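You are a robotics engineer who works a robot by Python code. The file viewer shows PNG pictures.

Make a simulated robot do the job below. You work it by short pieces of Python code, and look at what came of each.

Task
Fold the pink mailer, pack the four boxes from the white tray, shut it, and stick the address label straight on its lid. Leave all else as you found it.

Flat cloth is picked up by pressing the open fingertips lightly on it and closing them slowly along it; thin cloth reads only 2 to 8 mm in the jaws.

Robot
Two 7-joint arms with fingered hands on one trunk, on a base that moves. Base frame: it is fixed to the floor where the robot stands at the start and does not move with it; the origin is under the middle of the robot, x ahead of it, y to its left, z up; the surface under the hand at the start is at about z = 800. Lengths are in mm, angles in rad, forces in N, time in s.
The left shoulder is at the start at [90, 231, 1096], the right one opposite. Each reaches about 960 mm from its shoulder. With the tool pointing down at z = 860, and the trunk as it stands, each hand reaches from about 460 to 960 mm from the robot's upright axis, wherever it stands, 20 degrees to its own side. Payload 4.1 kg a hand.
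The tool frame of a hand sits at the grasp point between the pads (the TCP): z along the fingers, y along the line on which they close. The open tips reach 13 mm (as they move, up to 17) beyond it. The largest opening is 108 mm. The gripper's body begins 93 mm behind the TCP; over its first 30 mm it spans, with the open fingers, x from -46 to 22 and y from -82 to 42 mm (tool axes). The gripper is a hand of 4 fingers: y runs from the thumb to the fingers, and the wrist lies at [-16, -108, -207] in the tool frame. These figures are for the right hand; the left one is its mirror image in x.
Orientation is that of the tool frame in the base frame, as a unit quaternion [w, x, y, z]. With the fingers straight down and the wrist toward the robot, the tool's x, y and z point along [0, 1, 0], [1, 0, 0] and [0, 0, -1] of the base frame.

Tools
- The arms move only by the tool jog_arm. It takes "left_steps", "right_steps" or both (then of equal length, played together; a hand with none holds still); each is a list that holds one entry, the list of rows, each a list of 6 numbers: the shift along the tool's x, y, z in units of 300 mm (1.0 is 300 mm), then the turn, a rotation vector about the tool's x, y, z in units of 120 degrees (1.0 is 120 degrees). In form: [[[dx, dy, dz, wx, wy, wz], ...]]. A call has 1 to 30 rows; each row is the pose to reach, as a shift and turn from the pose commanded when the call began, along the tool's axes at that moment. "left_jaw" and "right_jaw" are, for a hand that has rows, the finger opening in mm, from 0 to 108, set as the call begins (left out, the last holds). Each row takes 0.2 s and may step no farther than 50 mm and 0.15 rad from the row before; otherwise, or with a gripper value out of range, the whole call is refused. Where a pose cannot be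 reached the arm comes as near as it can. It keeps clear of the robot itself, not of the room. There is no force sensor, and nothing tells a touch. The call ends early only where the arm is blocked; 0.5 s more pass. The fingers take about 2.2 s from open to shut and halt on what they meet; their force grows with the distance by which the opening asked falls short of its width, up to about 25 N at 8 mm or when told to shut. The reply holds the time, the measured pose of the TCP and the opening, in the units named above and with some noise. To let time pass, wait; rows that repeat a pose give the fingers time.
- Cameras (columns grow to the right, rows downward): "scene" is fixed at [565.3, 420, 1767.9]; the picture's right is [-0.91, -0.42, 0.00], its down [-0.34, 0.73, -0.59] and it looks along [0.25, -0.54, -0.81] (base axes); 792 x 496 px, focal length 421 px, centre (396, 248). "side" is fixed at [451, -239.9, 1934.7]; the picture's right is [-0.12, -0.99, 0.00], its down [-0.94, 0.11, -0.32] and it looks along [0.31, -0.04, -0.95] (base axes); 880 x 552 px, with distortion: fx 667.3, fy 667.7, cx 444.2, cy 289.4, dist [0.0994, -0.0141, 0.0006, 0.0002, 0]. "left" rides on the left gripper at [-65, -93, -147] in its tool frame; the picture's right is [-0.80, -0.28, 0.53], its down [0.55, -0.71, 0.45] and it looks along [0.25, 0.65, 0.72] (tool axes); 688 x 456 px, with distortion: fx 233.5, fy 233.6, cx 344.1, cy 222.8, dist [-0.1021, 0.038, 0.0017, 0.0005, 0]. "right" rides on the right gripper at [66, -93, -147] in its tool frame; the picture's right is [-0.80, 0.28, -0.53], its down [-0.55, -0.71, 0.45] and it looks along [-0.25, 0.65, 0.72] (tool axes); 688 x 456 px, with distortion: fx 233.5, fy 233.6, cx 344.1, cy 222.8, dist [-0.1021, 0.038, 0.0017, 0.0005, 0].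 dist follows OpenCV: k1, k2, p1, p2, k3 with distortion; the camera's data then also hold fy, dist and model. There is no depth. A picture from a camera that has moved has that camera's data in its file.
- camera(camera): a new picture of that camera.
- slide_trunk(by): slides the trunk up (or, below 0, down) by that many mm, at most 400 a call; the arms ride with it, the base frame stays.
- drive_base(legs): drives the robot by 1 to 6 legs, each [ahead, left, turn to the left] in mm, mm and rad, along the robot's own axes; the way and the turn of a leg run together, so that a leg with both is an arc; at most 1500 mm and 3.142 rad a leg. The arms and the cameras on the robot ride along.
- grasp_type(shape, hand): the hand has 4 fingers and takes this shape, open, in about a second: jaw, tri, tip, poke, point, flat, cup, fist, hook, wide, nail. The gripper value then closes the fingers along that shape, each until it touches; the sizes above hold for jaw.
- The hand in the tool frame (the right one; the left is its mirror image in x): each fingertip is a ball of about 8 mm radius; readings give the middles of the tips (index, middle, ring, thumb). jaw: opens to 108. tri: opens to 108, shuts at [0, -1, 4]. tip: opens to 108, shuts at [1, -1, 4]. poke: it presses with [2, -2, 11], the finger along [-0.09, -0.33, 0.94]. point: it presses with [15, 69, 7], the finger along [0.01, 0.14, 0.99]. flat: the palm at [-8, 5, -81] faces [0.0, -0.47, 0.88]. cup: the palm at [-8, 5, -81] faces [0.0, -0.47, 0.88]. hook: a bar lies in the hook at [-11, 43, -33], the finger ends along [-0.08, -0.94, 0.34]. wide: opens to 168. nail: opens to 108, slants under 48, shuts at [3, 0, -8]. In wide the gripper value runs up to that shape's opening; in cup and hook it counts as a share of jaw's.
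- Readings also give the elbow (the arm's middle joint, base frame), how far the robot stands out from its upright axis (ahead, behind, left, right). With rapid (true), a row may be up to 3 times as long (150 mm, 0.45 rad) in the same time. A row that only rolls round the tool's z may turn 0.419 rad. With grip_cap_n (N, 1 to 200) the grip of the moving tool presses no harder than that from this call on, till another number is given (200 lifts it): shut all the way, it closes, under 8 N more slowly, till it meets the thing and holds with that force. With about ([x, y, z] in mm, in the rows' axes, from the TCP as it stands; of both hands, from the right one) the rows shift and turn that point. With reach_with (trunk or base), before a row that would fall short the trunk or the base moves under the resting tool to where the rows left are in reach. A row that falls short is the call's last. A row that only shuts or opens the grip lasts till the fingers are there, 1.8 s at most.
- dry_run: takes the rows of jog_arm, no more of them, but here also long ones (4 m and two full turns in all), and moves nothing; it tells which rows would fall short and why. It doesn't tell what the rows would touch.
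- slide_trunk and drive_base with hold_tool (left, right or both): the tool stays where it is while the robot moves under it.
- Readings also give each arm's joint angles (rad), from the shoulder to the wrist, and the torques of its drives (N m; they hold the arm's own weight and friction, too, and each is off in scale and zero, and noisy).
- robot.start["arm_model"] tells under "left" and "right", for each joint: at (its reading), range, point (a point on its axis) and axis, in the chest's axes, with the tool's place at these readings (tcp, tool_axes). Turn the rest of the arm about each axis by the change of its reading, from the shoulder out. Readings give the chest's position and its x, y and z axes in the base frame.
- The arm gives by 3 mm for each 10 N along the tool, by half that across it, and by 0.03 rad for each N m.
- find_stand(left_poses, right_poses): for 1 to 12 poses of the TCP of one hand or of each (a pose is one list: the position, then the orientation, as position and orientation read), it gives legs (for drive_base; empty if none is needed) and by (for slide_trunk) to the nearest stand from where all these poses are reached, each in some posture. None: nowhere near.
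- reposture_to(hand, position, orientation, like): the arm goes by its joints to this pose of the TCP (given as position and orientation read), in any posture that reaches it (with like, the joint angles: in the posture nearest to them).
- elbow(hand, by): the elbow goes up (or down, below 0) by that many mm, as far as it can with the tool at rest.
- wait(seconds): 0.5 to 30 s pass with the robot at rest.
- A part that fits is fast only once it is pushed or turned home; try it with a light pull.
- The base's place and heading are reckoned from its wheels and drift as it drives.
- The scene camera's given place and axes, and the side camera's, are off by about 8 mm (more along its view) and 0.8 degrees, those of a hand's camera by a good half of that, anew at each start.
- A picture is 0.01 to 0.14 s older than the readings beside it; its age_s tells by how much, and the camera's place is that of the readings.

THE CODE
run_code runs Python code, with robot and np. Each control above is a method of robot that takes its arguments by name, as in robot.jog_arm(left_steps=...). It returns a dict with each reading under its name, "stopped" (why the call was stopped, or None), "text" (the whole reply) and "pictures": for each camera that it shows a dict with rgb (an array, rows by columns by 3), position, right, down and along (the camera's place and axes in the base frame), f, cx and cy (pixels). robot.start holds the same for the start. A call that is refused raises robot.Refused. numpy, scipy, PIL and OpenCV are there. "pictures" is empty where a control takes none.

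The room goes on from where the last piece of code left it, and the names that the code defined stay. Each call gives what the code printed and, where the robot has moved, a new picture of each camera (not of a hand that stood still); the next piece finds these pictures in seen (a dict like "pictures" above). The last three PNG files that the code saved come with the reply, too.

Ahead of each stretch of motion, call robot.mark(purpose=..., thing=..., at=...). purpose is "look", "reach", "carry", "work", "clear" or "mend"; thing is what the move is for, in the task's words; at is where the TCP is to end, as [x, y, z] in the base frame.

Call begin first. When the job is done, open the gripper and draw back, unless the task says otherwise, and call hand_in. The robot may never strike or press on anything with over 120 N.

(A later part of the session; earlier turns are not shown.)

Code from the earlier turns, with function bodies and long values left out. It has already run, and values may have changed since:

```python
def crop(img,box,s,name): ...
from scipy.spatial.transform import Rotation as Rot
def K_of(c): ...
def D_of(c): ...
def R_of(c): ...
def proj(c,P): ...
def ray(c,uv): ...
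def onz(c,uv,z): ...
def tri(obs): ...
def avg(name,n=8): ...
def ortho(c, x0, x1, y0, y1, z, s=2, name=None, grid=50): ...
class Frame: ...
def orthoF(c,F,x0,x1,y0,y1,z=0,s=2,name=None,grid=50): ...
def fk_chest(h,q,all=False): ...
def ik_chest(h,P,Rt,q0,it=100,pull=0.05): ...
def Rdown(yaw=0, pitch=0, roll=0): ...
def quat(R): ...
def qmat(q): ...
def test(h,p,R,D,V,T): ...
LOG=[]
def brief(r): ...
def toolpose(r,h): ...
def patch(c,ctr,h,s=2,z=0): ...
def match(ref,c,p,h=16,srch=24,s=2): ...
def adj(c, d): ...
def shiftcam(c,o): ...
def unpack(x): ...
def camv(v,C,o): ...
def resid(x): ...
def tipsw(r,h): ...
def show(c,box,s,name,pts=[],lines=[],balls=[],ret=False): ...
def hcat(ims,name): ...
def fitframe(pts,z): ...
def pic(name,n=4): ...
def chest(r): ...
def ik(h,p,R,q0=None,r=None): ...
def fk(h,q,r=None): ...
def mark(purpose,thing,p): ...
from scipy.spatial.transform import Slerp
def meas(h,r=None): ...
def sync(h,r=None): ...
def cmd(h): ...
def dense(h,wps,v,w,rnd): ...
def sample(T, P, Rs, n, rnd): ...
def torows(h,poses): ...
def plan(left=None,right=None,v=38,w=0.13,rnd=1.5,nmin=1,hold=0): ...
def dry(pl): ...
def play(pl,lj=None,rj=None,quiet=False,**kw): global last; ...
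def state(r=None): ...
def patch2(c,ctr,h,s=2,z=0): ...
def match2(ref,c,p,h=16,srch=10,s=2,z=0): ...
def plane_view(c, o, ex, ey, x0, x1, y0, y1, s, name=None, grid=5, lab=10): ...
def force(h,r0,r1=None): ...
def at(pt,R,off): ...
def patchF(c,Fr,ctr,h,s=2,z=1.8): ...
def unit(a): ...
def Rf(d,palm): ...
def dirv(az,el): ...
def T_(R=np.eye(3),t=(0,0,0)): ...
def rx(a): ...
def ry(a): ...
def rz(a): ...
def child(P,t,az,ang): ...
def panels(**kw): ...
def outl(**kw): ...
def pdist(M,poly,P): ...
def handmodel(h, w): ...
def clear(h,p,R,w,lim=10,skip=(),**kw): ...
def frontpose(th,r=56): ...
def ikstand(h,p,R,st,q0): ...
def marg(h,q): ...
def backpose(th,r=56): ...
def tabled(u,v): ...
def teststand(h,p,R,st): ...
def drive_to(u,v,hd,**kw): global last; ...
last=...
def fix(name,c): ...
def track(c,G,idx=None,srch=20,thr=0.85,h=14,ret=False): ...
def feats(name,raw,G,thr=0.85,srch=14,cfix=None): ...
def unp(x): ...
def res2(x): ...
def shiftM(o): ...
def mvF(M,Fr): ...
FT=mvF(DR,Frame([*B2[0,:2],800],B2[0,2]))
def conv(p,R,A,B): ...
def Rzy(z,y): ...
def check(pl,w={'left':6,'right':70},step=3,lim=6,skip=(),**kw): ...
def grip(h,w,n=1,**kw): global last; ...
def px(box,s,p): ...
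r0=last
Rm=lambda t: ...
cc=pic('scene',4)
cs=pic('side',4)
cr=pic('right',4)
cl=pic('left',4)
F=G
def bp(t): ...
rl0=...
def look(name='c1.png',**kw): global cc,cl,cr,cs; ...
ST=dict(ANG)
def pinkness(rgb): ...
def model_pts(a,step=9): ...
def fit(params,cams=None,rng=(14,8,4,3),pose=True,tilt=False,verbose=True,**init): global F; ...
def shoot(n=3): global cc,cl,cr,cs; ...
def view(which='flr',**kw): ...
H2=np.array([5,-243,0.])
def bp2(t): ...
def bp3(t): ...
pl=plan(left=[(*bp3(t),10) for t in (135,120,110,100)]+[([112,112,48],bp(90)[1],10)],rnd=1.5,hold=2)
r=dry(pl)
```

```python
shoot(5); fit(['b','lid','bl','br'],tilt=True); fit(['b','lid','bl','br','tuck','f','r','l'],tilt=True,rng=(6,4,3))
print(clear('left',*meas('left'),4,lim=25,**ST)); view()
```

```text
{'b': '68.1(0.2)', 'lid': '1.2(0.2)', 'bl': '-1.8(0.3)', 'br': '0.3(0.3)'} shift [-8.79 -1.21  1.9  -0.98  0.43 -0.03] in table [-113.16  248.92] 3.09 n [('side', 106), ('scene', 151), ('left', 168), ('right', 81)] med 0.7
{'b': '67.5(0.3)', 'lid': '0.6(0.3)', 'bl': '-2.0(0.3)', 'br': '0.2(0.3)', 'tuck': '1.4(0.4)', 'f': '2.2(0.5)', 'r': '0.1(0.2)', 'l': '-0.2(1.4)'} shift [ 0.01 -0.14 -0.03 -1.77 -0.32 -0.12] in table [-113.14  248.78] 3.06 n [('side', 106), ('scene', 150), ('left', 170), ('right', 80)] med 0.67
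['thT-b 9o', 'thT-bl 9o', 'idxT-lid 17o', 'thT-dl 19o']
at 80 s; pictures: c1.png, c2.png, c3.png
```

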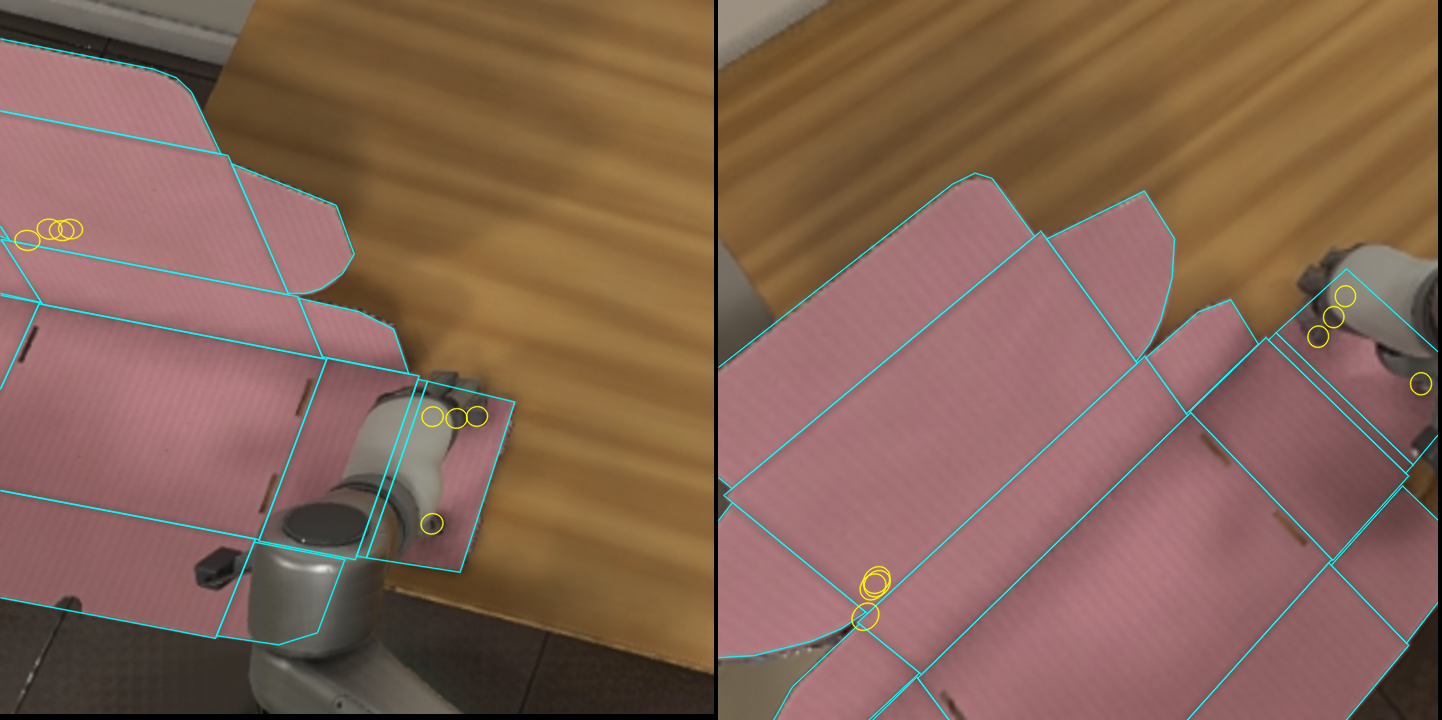

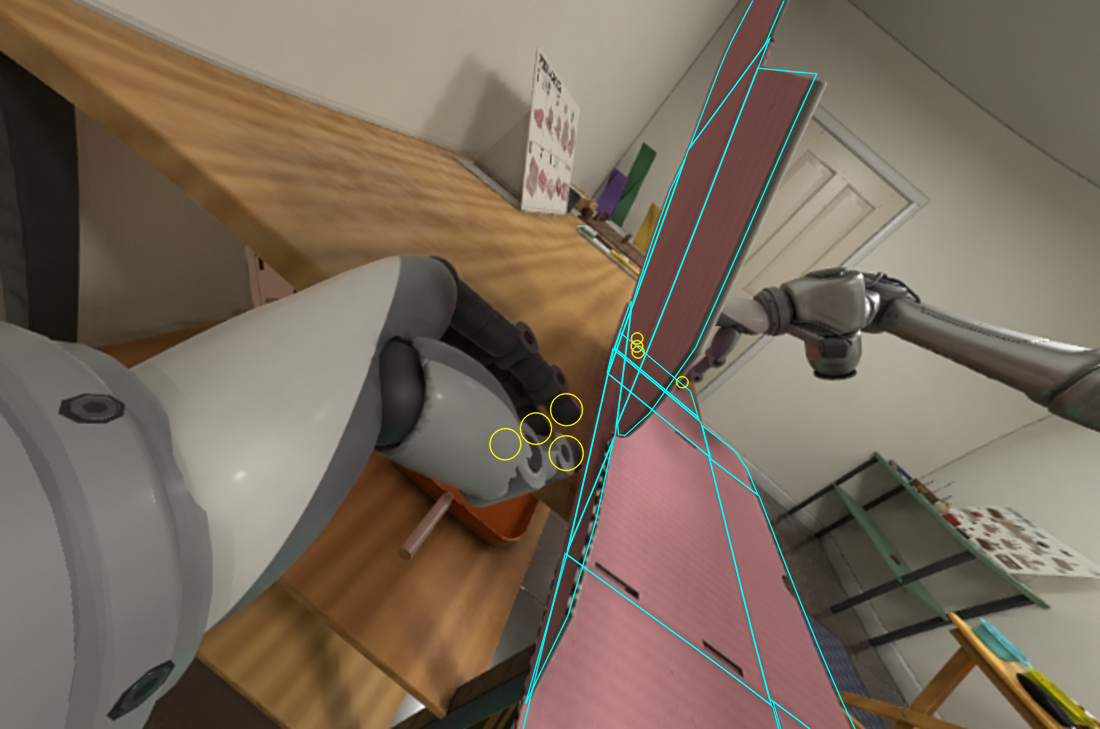

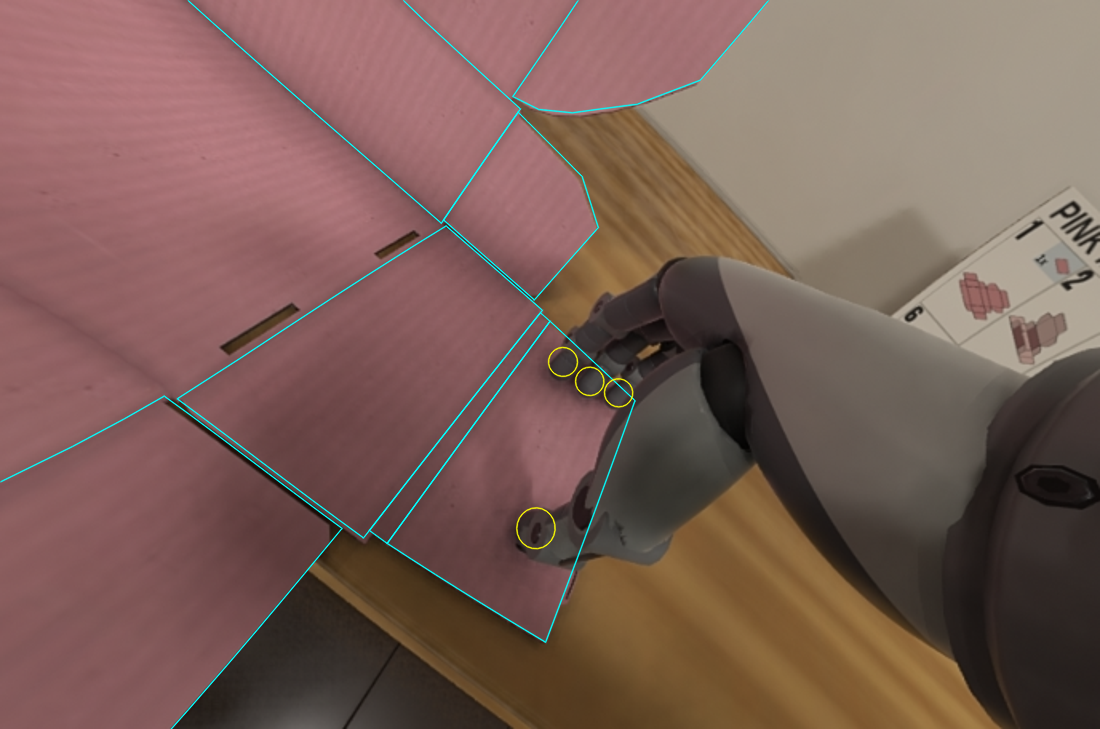

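```python
ST.update(f=0,r=0,l=0,l2=0,tuck=0,lid=0,bl=0,br=0,b=68)
print('table edge in blank frame',F.l(FT.w([[-191,319.5,0],[-191,0,0],[50,319.5,0]])),'robot',F.l([*last['robot x, y, heading'][:2],800]))
def balls(h,p,R,w):
    P,r_,n=handmodel(h,w); r_=r_.copy(); r_[n.index('thT')]+=2.5; return P@R.T+p,r_,n
def hh(a,b):
    d=np.linalg.norm(a[0][:,None]-b[0][None],axis=2)-a[1][:,None]-b[1][None]; i,j=np.unravel_index(d.argmin(),d.shape); return round(d.min()),a[2][i],b[2][j]
def tabled3(P):
    Q=FT.l(F.w(P)); e=np.c_[-191-Q[:,0],Q[:,1]-319.5,np.maximum(Q[:,2],-40-Q[:,2])]
    return np.where((e>0).any(1),np.linalg.norm(np.maximum(e,0),axis=1),e.max(1))
def touch(h,R,w,M,xy,tips=('idxT','midT','ringT','thT'),side=-1):
    # TCP such that the leading fingertip touches panel M at xy, on its outer (side=-1) or inner face
    P,r_,n=balls(h,np.zeros(3),R,w); I=[n.index(k) for k in tips]; nn=M[:3,2]*side; d=P[I]@nn-r_[I]
    wt=np.exp(-(d-d.min())/3); wt/=wt.sum(); c=(M@[xy[0],xy[1],0,1])[:3]
    q=wt@P[I]; p=c-q; p=p+nn*(1-((P[I]+p-c)@nn-r_[I]).min()); return p
def mind(h,p,R,w,a,contact=(),other=None):
    P,r_,n=balls(h,p,R,w); tip=np.array([k[-1] in 'T3' for k in n]); best=(99,'')
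    for k,(M,poly) in panels(**a).items():
        d=pdist(M,poly,P)[0]-r_
        if k in contact: d=np.where(tip,99,d+4)
        i=d.argmin(); best=min(best,(d[i],n[i]+'-'+k))
    d=tabled3(P)-r_; i=d.argmin(); best=min(best,(d[i],n[i]+'-table'))
    if other is not None: x=hh((P,r_,n),other); best=min(best,(x[0]-8,x[1]+'-'+x[2]))
    return round(float(best[0]),1),best[1]
H3=np.array([36,-12,14.]); RH3=Rdown(80,1); OTH=balls('right',H3,RH3,90)
print(clear('right',H3,RH3,90,lim=15,skip=['base'],**dict(ST,f=165)),ik('right',H3,RH3))
def Rfw(roll,pitch,yaw): return ry(-roll)@Rdown(-90+yaw,pitch)
q=np.array(last['left_joint angles'])
for t,ro,pi,ya in [(-8,110,30,0),(15,100,30,0),(45,80,30,0),(70,62,28,0),(90,50,25,0),(115,36,20,0),(140,22,15,5),(165,12,10,10)]:
    a=dict(ST,f=t); R=Rfw(ro,pi,ya); p=touch('left',R,4,panels(**a)['f'][0],(60,-62)); q,e,er=ik('left',p,R,q)
    print(t,p,q,round(e),mind('left',p,R,4,a,['f'],OTH),p+R@[16,-108,-207])
```

```text
table edge in blank frame [[ -73.98   74.77    0.  ]
 [ -91.01 -244.28    0.  ]
 [ 166.68   61.92    0.  ]] robot [-493.56   36.75    0.  ]
['ringT-b -1i', 'thT-table 2'] (array([ 1.81,  0.36, -2.24,  1.66,  0.35,  0.23,  1.23]), np.float64(0.003681948659169548), np.float64(1.0767024213502457e-05))
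-8 [-119.92   70.66  -40.87] [-0.66  0.49 -0.2   2.18  2.32 -0.65  2.38] 0 (8.2, 'ring2-f') [-243.11  267.69  -68.68]
15 [-126.64   70.63  -18.83] [-0.65  0.69 -0.3   2.32  2.43 -0.4   2.49] 0 (12.3, 'ring2-f') [-252.78  267.66  -24.83]
45 [-125.09   70.49    8.99] [-0.52  1.   -0.42  2.49  2.68 -0.03  2.72] 5 (15.3, 'ring2-f') [-245.68  267.52   46.49]
70 [-114.42   70.33   28.58] [-0.34  1.22 -0.47  2.49  2.84  0.23  2.98] 75 (17.1, 'ring2-f') [-223.51  262.87  104.71]
90 [-99.76  69.55  40.3 ] [-0.08  1.43 -0.55  2.49  2.84  0.41  2.98] 143 (18.8, 'ring2-f') [-198.23  254.91  143.81]
115 [-75.05  66.35  49.38] [ 0.75  1.49 -1.77  2.49 -0.99 -0.56  1.21] 0 (20.5, 'ring2-f') [-154.73  238.64  186.26]
140 [-47.44  61.46  47.01] [ 0.78  1.49 -1.67  2.49 -0.55 -0.48  1.14] 3 (23.5, 'ring2-f') [-109.85  220.15  207.29]
165 [-22.91  57.93  32.46] [ 0.9   1.46 -1.7   2.47 -0.18 -0.49  1.09] 0 (4.0, 'ring1-idx1') [-70.16 200.85 211.65]
at 80 s; pictures: none, as the robot has not moved
```

```python
for r_ in LOG[-4:]: print(r_['time'],list(r_['pictures'].keys()))
Fk,STk,lastk=F,dict(ST),last
rr=LOG[-2]; cams={k:fix(k,v) for k,v in rr['pictures'].items()}
if cams:
    fit(['b','lid','br','bl','tuck'],cams=cams,b=135,lid=0,br=0,bl=0,tuck=0)
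    print(F.l(tipsw(rr,'left')),clear('left',*meas('left',rr),3,lim=10,**ST))
F,last=Fk,lastk; ST.update(STk)
```

```text
66.7 []
70.4 []
75.3 []
80.3 []
at 80 s; pictures: none, as the robot has not moved
```

```python
for nm,a,b in[('wall top R',(131,332),(324,406)),('lid top R',(66,391),(357,444)),('ear low',(192,309),(332,367))]:
    p,e=tri([(cs,a),(cc,b)]); p=F.l(p); print(nm,p,e,np.degrees(np.arctan2(p[2]-1,p[0]-76)),np.hypot(p[2]-1,p[0]-76))
print(F.l(tipsw(LOG[-2],'left')))
```

```text
wall top R [  19.11 -117.85   43.56] [array([-0. ,  0.3]), array([-0.2, -0.1])] 143.19960884933988 71.04933928045789
lid top R [ -99.61 -104.41  129.3 ] [array([-0.2,  2. ]), array([-1.3, -1. ])] 143.8474223172342 217.48170103720508
ear low [  79.97 -191.12   19.42] [array([0. , 1.2]), array([-0.7, -0.5])] 77.82935356161558 18.842788326768996
[[57.69 51.2  38.98]
 [74.77 43.04 39.79]
 [92.5  41.09 43.22]
 [67.91 64.39 33.41]]
at 80 s; pictures: none, as the robot has not moved
```

```python
def bq(t):
    k=np.clip((t-68)/60,0,1); R=bp2(float(np.clip(t+8,90,165)))[1]
    r_=np.interp(t,[68,135,170],[70,60,60]); a=dict(ST,b=t)
    return touch('left',R,4,panels(**a)['b'][0],(r_,100-52*k)),R
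q=np.array(last['left_joint angles']); OTH=balls('right',*meas('right'),70)
for t in(68,80,95,110,125,140,155,168):
    p,R=bq(t); q,e,er=ik('left',p,R,q); print(t,p,q,round(e),mind('left',p,R,4,dict(ST,b=t),['b','lid'],OTH),mind('right',*meas('right'),70,dict(ST,b=t),['ri','r','rs']))
mark('work','pink mailer, back wall',bq(155)[0])
pl=plan(left=[(*bq(t),9) for t in (68,80,95,110,125,140,155)],rnd=1.5,hold=1)
r=dry(pl)
if 'short' not in r['text']:
    play(pl); print(force('left',rl0)); shoot(); fit(['b','lid','br','bl'],b=150,lid=0,tilt=True); view()
```

```text
68 [122.33  94.75  61.67] [ 0.3   0.71  0.05  1.57  2.01 -1.42  0.14] 0 (6.4, 'thT-dl') (0.8, 'thT-table')
80 [108.79  84.    66.6 ] [ 0.27  0.71  0.04  1.64  2.   -1.39  0.18] 0 (10.6, 'th3-dl') (0.8, 'thT-table')
95 [91.05 70.51 68.63] [ 0.27  0.74 -0.02  1.73  1.96 -1.35  0.19] 0 (18.1, 'th2-dl') (0.8, 'thT-table')
110 [73.38 56.89 67.27] [ 0.29  0.8  -0.11  1.84  1.92 -1.29  0.08] 0 (22.8, 'th2-b') (0.8, 'thT-table')
125 [56.55 43.65 62.28] [ 0.31  0.89 -0.22  1.98  1.83 -1.19 -0.1 ] 0 (25.2, 'th2-b') (0.8, 'thT-table')
140 [41.66 41.86 53.56] [ 0.32  0.99 -0.33  2.13  1.71 -1.07 -0.27] 0 (25.6, 'idx2-b') (0.8, 'thT-table')
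155 [29.12 43.77 41.87] [ 0.31  1.07 -0.43  2.28  1.51 -0.95 -0.41] 0 (22.2, 'idx2-b') (0.8, 'thT-table')
168 [20.8  42.31 30.58] [ 0.29  1.07 -0.47  2.3   1.45 -0.92 -0.42] 0 (12.0, 'thT-base') (0.8, 'thT-table')
rows 20 every row is in reach
left fingertips at the last pose, as now bent (base frame): [[848.0, 403.0, 842.0], [865.0, 396.0, 841.0], [883.0, 391.0, 844.0], [863.0, 420.0, 837.0]]
left at [31.47 44.12 52.4 ] off [ 2.35  0.35 10.53] rot [-0.9  -0.11  0.3 ] w 4.5 
   q [ 0.21  0.78 -0.14  2.28  1.45 -1.31 -0.43] tq [ 0.08 10.68 -2.58  3.48  0.91 -3.81  0.03] 
   tips [[-7.8, 9.3, 4.0], [9.8, 9.1, 4.8], [27.8, 9.7, 0.1], [-0.1, -6.3, 2.2]]
right at [   2.21 -240.27   15.3 ] off [-0.81  0.68  8.3 ] rot [-0.09 -0.17  0.65] w 68.6 
   q [ 1.18  0.95 -1.6   2.21  0.47 -1.    1.36] tq [10.46  5.19  1.82  1.31  0.9  -0.23  0.09] 
   tips [[9.6, 43.6, 3.6], [-9.7, 43.1, 3.8], [-27.3, 44.5, -0.5], [-4.9, -43.2, 2.9]]
[ -1.51  -0.29 -26.53]
{'b': '142.8(0.4)', 'lid': '5.1(0.4)', 'br': '-11.9(0.5)', 'bl': '-20.9(1.5)'} shift [-3.47  0.09  1.04 -4.08  1.15 -0.51] in table [-116.6   248.68] 4.1 n [('side', 90), ('scene', 84), ('left', 48), ('right', 73)] med 0.65
at 86 s; pictures: scene, left, side, c1.png, c2.png, c3.png
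```

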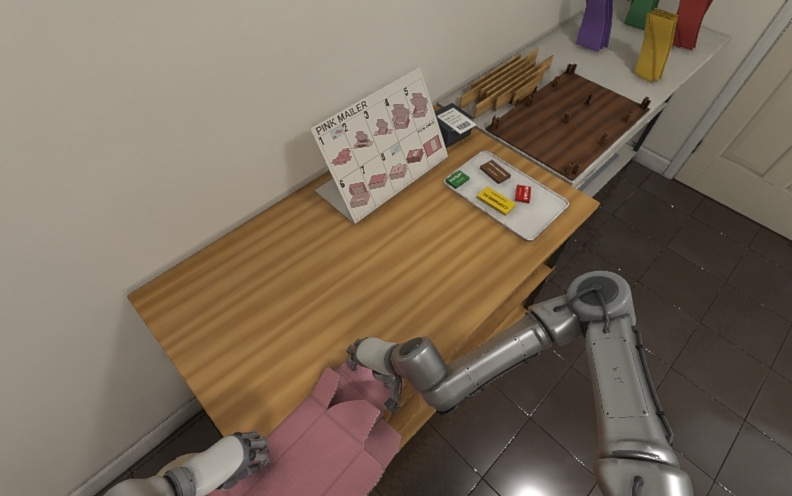

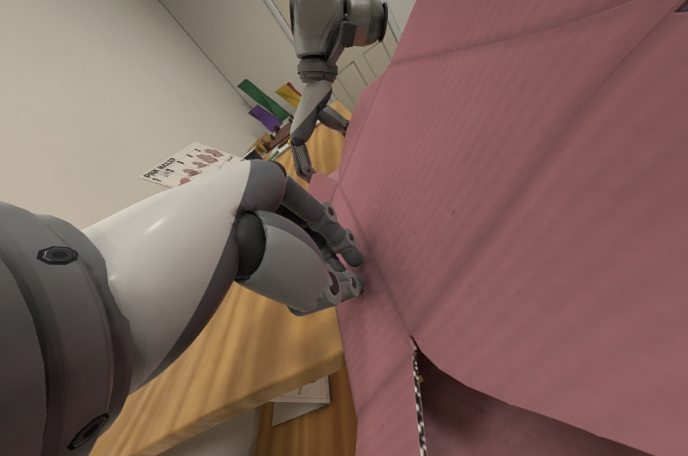

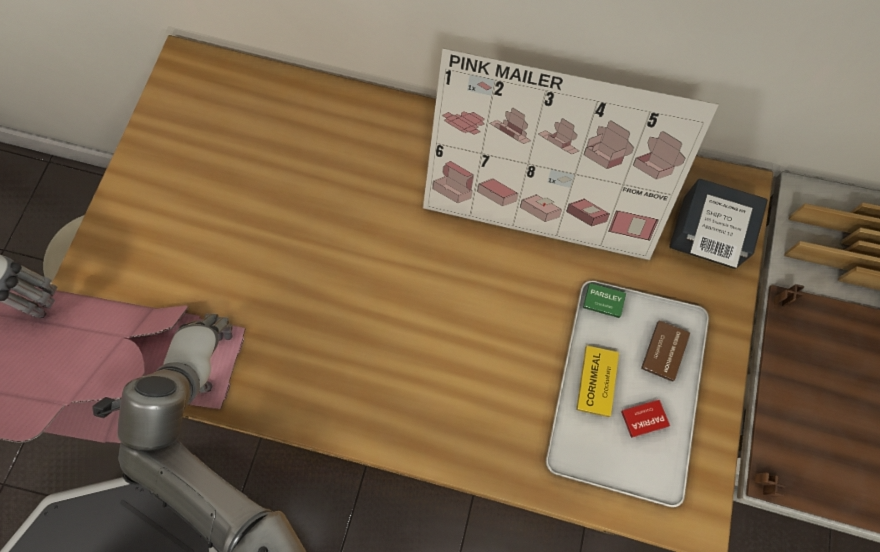

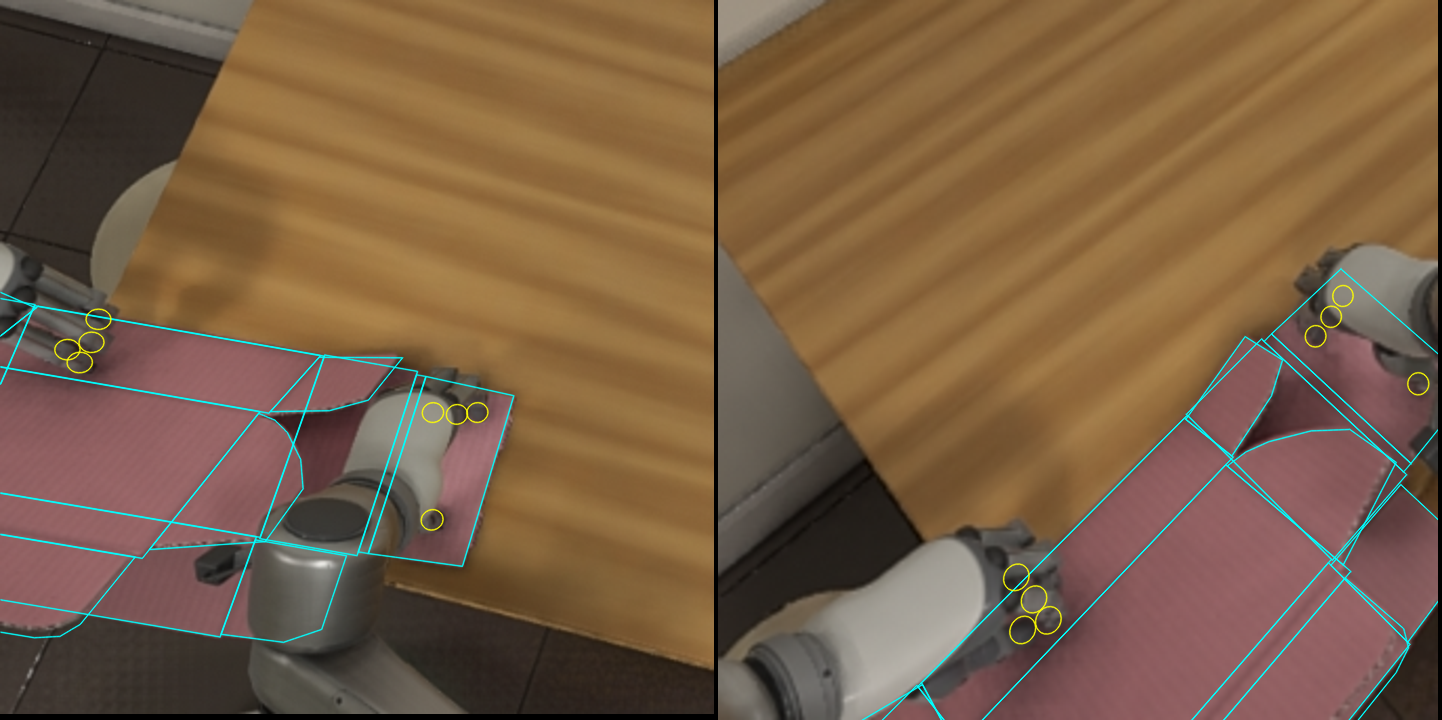

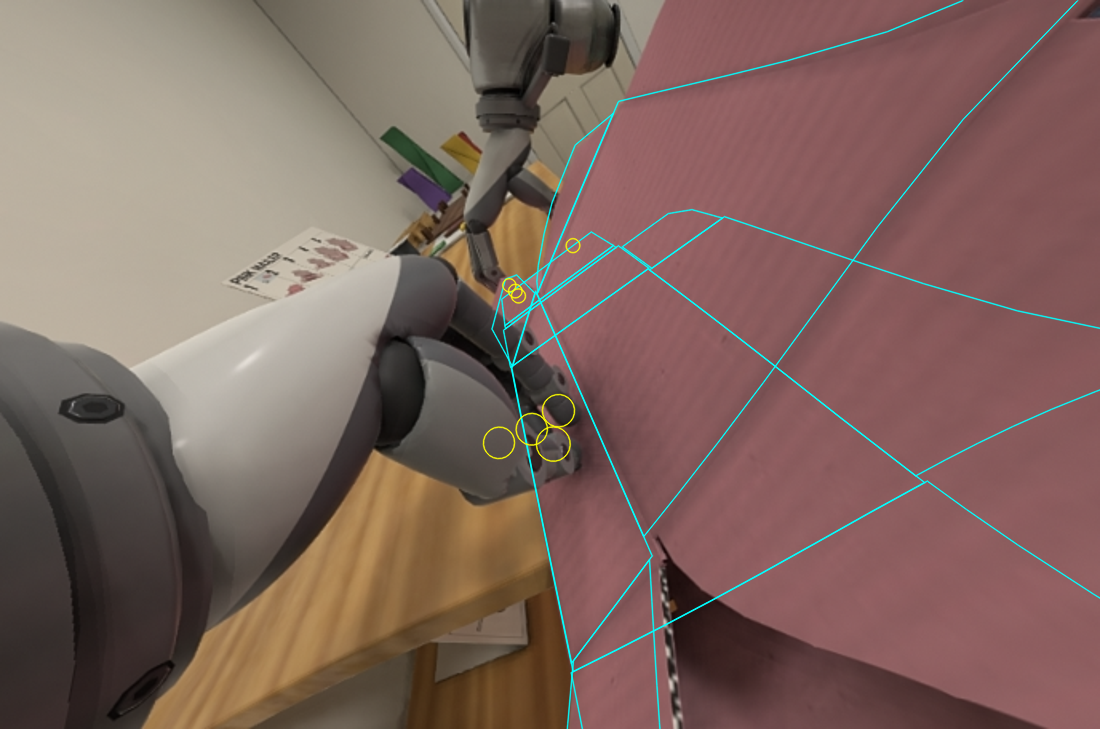

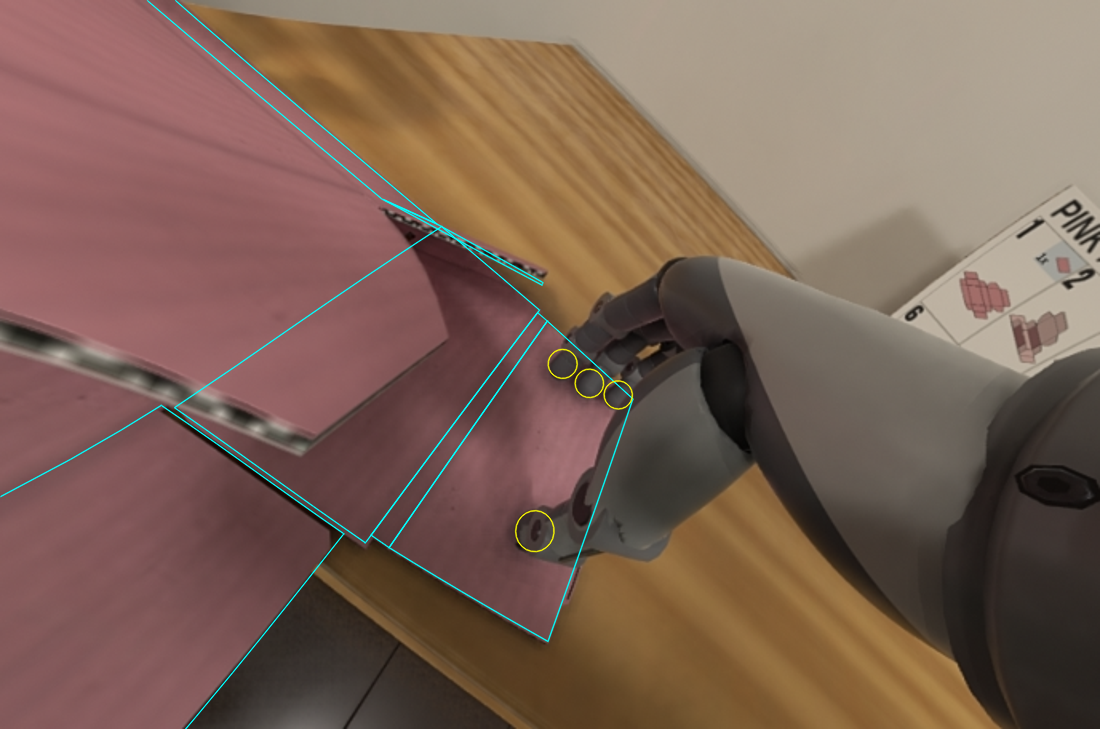

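```python
last=robot.wait(seconds=6); print(force('left',rl0))
ST.update(bl=0,br=0,lid=0)
mark('work','pink mailer, back wall',bq(66)[0])
pl=plan(left=[(*bq(t),9) for t in (140,125,110,95,80,66)],rnd=1.5,hold=2)
r=dry(pl)
if 'short' not in r['text']:
    play(pl,quiet=True); shoot()
    F_=F
    for b0 in (95,85,75):
        F=F_; fit(['b','lid','bl','br'],b=b0,lid=0,br=0,bl=0)
    print(clear('left',*meas('left'),4,lim=25,**ST)); view('l')
```

```text
[  4.91  -2.5  -15.44]
rows 19 every row is in reach
left fingertips at the last pose, as now bent (base frame): [[960.0, 423.0, 868.0], [966.0, 424.0, 851.0], [974.0, 427.0, 835.0], [955.0, 443.0, 861.0]]
{'b': '86.4(0.2)', 'lid': '2.6(0.4)', 'bl': '-15.3(0.3)', 'br': '-12.1(0.3)'} shift [-1.24 -0.16  0.14  0.    0.   -0.  ] in table [-117.83  248.44] 4.24 n [('side', 87), ('scene', 104), ('left', 96), ('right', 82)] med 0.74
{'b': '86.5(0.2)', 'lid': '0.9(0.2)', 'bl': '-13.8(0.3)', 'br': '-12.7(0.3)'} shift [-0.9  -0.16 -0.06 -0.    0.   -0.  ] in table [-117.49  248.46] 4.04 n [('side', 108), ('scene', 139), ('left', 126), ('right', 82)] med 0.71
{'b': '86.2(0.2)', 'lid': '1.1(0.2)', 'bl': '-14.2(0.3)', 'br': '-12.6(0.3)'} shift [-0.79 -0.17 -0.08  0.    0.   -0.  ] in table [-117.38  248.46] 4.02 n [('side', 109), ('scene', 139), ('left', 128), ('right', 82)] med 0.67
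[]
at 97 s; pictures: scene, left, side, c2.png
```

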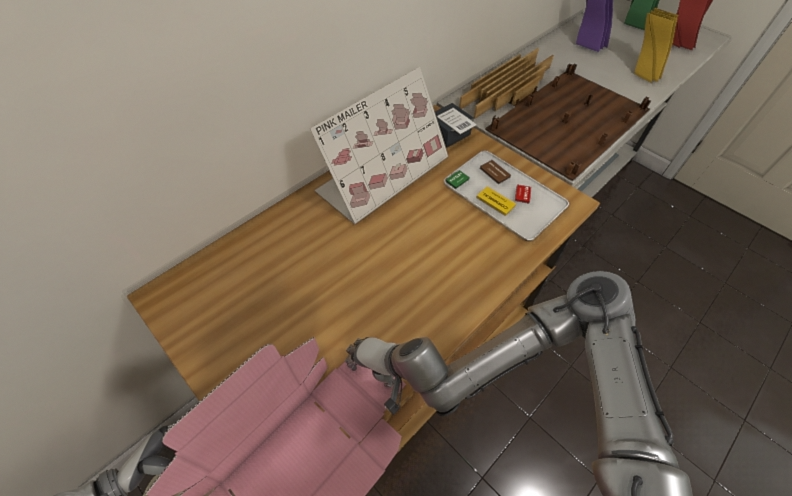

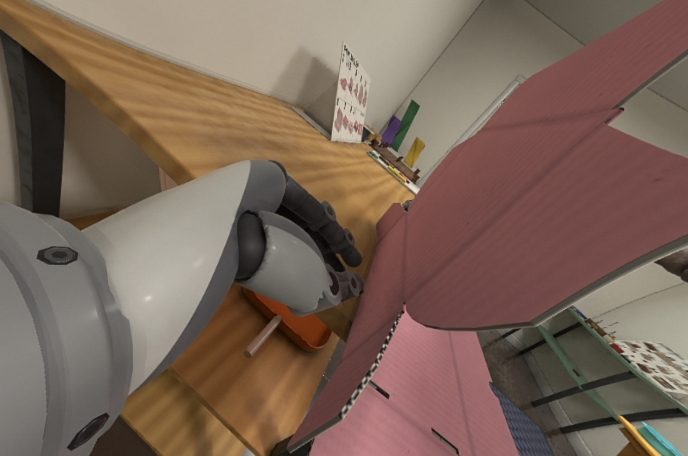

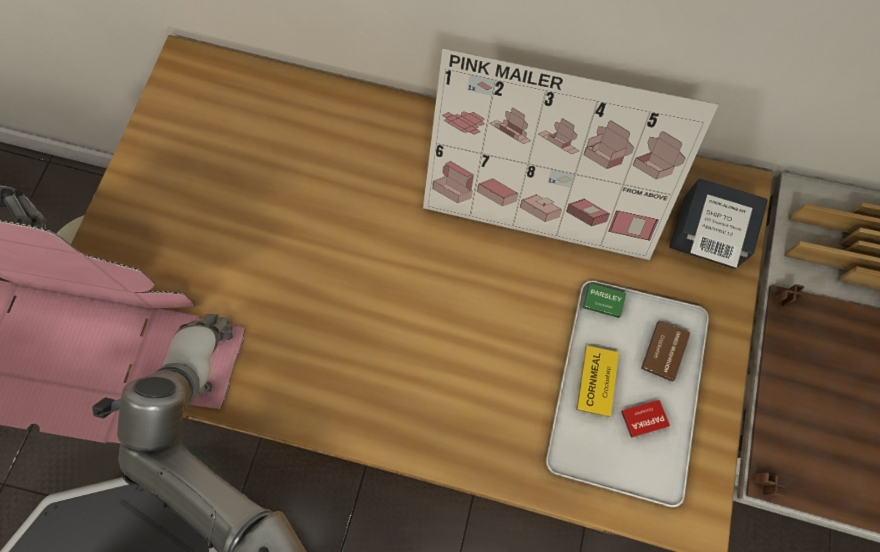

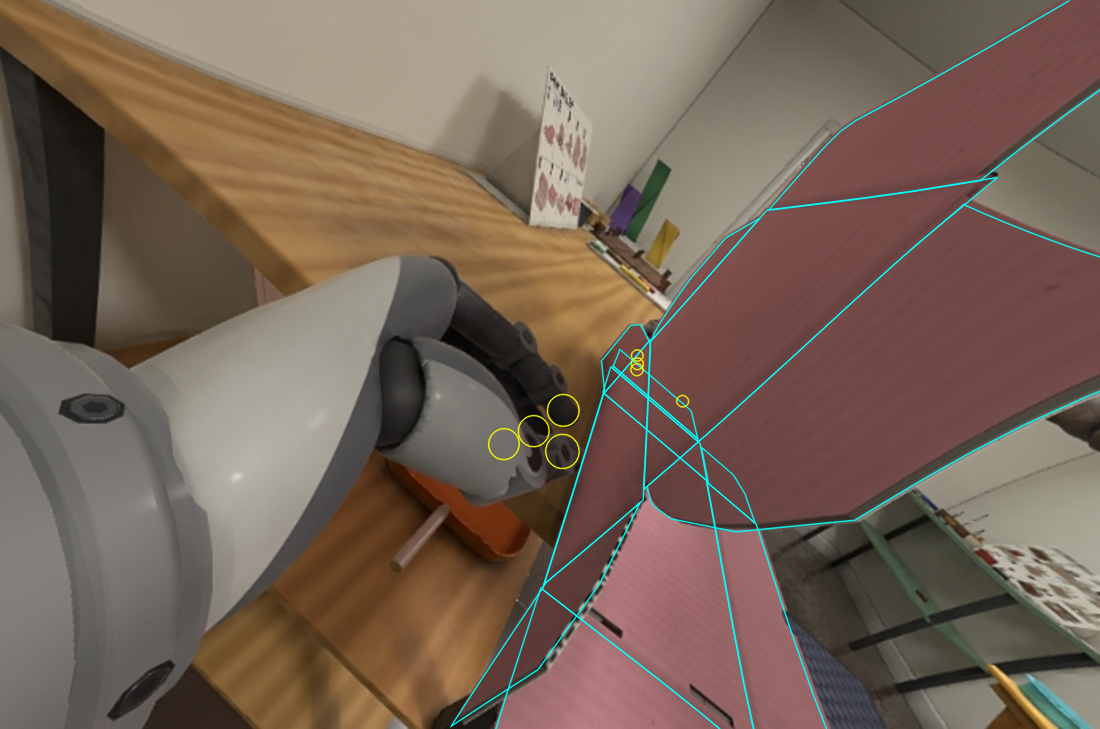

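```python
pr,Rr=cmd('right'); pL,RL=cmd('left')
RLm=Slerp([0,1],Rot.from_matrix([RL,Rdown(-90,5)]))(0.45).as_matrix()
pl=plan(left=[([135,150,68],RL),([125,235,80],RLm),([40,225,90],Rdown(-90,5))],right=[(pr+[0,0,35],Rr,12),([-60,-255,75],Rdown(50,15))],rnd=2)
r=dry(pl); check(pl,{'left':4,'right':70},step=3,lim=12,**ST)
if 'short' not in r['text']:
    mark('clear','pink mailer',[40,225,90]); play(pl,rj=4,lj=80,quiet=True)
    t=FT.l(F.w([-565,0,0])); mark('reach','pink mailer, front wall',[-60,-255,75])
    drive_to(t[0],t[1],np.degrees(F.th-FT.th),hold_tool='both'); sync('left'); sync('right'); state()
```

```text
rows 15 every row is in reach
left fingertips at the last pose, as now bent (base frame): [[907.0, 575.0, 887.0], [924.0, 570.0, 887.0], [941.0, 565.0, 891.0], [919.0, 592.0, 887.0]]
right fingertips at the last pose, as now bent (base frame): [[715.0, 182.0, 882.0], [724.0, 166.0, 882.0], [734.0, 152.0, 886.0], [653.0, 124.0, 861.0]]
l 0 [127. 104.  62.] [ 0.27  0.72  0.07  1.58  2.02 -1.42  0.15] 0 []
l 3 [132. 174.  71.] [ 0.26  0.87  0.08  1.53  2.1  -1.51 -0.03] 0 []
l 6 [126. 223.  78.] [ 0.24  1.05  0.04  1.61  2.12 -1.5  -0.32] 0 []
l 9 [ 94. 231.  84.] [ 0.11  1.18  0.06  1.88  2.04 -1.37 -0.48] 0 []
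l 12 [ 54. 227.  88.] [-0.07  1.32  0.12  2.21  1.9  -1.16 -0.58] 0 ['mid1-dl 10i']
l 14 [ 40. 225.  90.] [-0.15  1.38  0.14  2.31  1.83 -1.07 -0.61] 0 ['ring1-dl 10i']
r 0 [   3. -241.    9.] [ 0.94  0.89 -1.32  2.19  0.51 -1.14  1.15] 0 ['thT-ri -5i', 'thT-table -3']
r 3 [   3. -241.   32.] [ 0.97  0.9  -1.29  2.22  0.56 -1.17  1.14] 0 []
r 6 [ -10. -244.   49.] [ 0.92  0.98 -1.23  2.28  0.61 -1.04  0.98] 0 []
r 9 [ -31. -249.   60.] [ 0.88  1.1  -1.19  2.32  0.74 -0.78  0.68] 0 []
r 12 [ -53. -253.   71.] [ 0.88  1.21 -1.17  2.33  1.06 -0.57  0.25] 0 []
r 14 [ -60. -255.   75.] [ 0.82  1.21 -1.06  2.33  1.26 -0.58  0.01] 0 []
None [-680.64  202.41 -800.  ] 3.4983730717588633
left at [ 42.29 218.51  91.  ] off [0. 0. 0.] rot [0. 0. 0.] w 78.9 
   q [ 0.66  0.74 -0.24  1.81  1.59 -1.65 -0.75] tq [19.31 11.41  7.08  6.31 -0.06  0.49  0.25] 
   tips [[-9.8, 47.1, 3.7], [9.6, 47.2, 4.1], [28.0, 47.7, 0.3], [5.1, -48.3, 2.8]]
right at [ -63.8  -260.03   74.5 ] off [0. 0. 0.] rot [0. 0. 0.] w 4.7 
   q [ 0.91  1.61 -1.5   2.34  0.41 -0.18  0.88] tq [11.48 11.22  8.38  3.18 -0.66  0.78 -0.03] 
   tips [[9.4, 9.1, 3.7], [-9.4, 9.7, 3.5], [-27.8, 9.5, 0.2], [0.3, -10.7, 3.5]]
at 105 s; pictures: scene, right, left, side
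```

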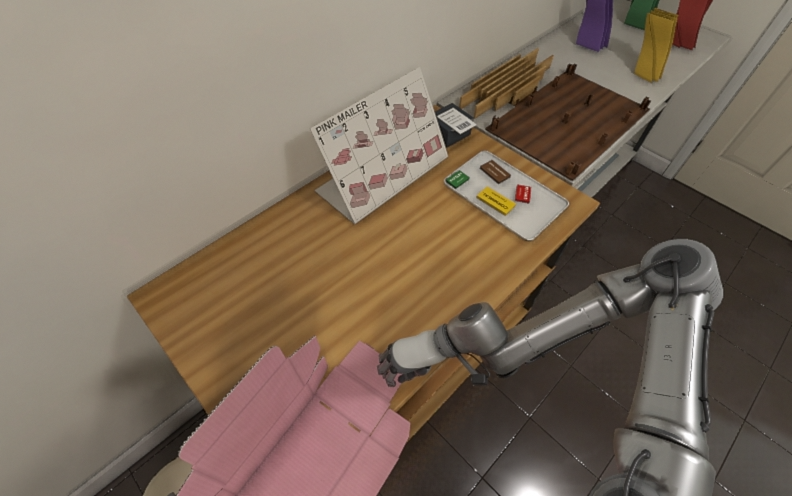

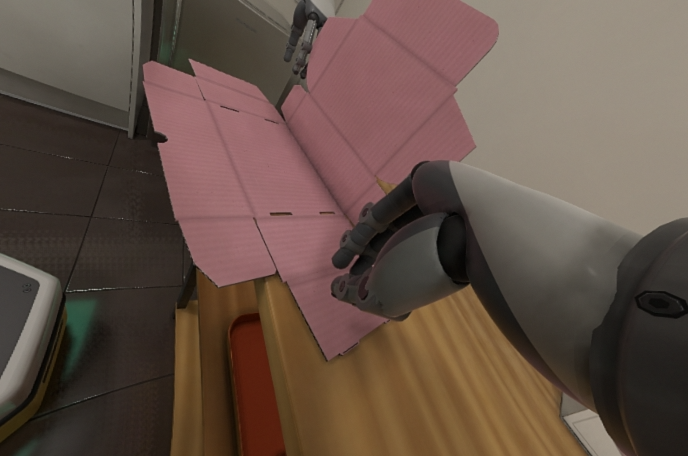

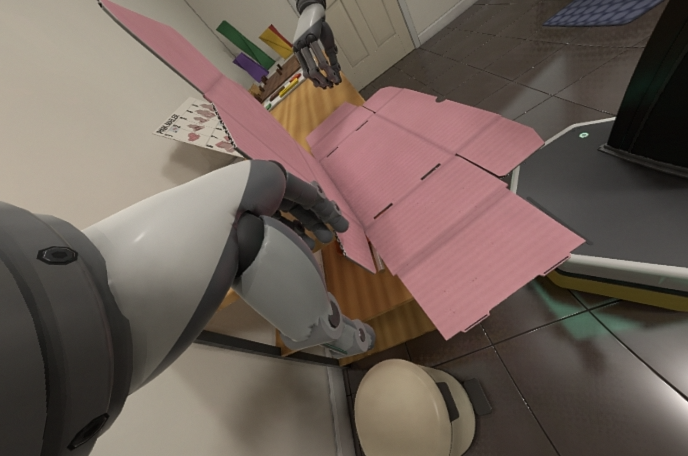

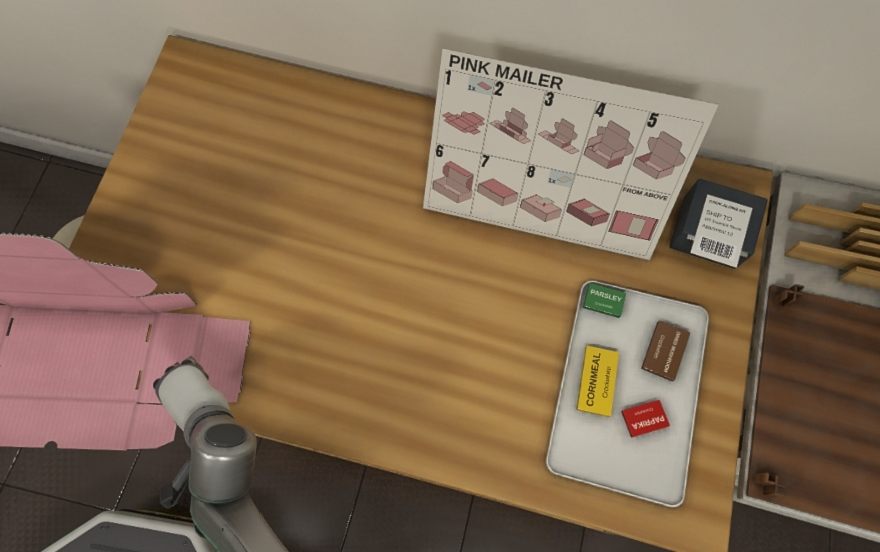

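```python
shoot(5)
a=FT.l(onz(cs,[[9.5,327],[138.5,379]],801.8)); d=a[0]-a[1]; th=np.arctan2(d[1],d[0])-np.arctan2(228,81); ctr=a.mean(0); print(a,np.degrees(th))
F=Frame(FT.w([ctr[0],ctr[1],0]),FT.th+th)
fit(['b','lid','bl','br'],cams=dict(side=cs,scene=cc)); Ff=F
fit(['b','lid','bl','br'],cams=dict(left=cl)); F=Ff; fit(['b','lid','bl','br'],cams=dict(right=cr)); F=Ff
fit(['b','lid','bl','br'],cams=dict(left=cl,right=cr)); Fh=F
view()
print('table edge in blank frame',Ff.l(FT.w([[-191,319.5,0],[-191,0,0],[50,319.5,0]])))
```

```text
[[-122.34  349.      1.8 ]
 [-154.02  109.99    1.8 ]] 12.008470588111859
{'b': '86.4(0.3)', 'lid': '0.9(0.4)', 'bl': '-8.1(5.4)', 'br': '-13.6(0.4)'} shift [-1.02  0.16 -0.2  -0.    0.    0.  ] in table [-139.21  229.43] 11.81 n [('side', 127), ('scene', 134)] med 0.71
{'b': '88.0(0.4)', 'lid': '-2.2(0.5)', 'bl': '-13.7(0.4)', 'br': '-13.6(30.0)'} shift [ 1.    0.65 -0.36 -0.    0.   -0.  ] in table [-138.37  230.27] 11.45 n [('left', 239)] med 0.82
{'b': '87.3(0.5)', 'lid': '-1.3(0.7)', 'bl': '-13.4(0.5)', 'br': '-14.6(4.5)'} shift [ 1.49 -1.25 -0.41  0.    0.   -0.  ] in table [-137.49  228.51] 11.4 n [('right', 215)] med 0.71
{'b': '87.2(0.3)', 'lid': '-1.1(0.4)', 'bl': '-13.3(0.3)', 'br': '-15.1(4.5)'} shift [ 1.22 -0.41 -0.43 -0.    0.01 -0.01] in table [-137.93  229.28] 11.38 n [('left', 239), ('right', 215)] med 0.72
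table edge in blank frame [[ -32.26   98.76    0.  ]
 [ -97.65 -213.98    0.  ]
 [ 203.64   49.44    0.  ]]
at 105 s; pictures: c1.png, c2.png, c3.png
```

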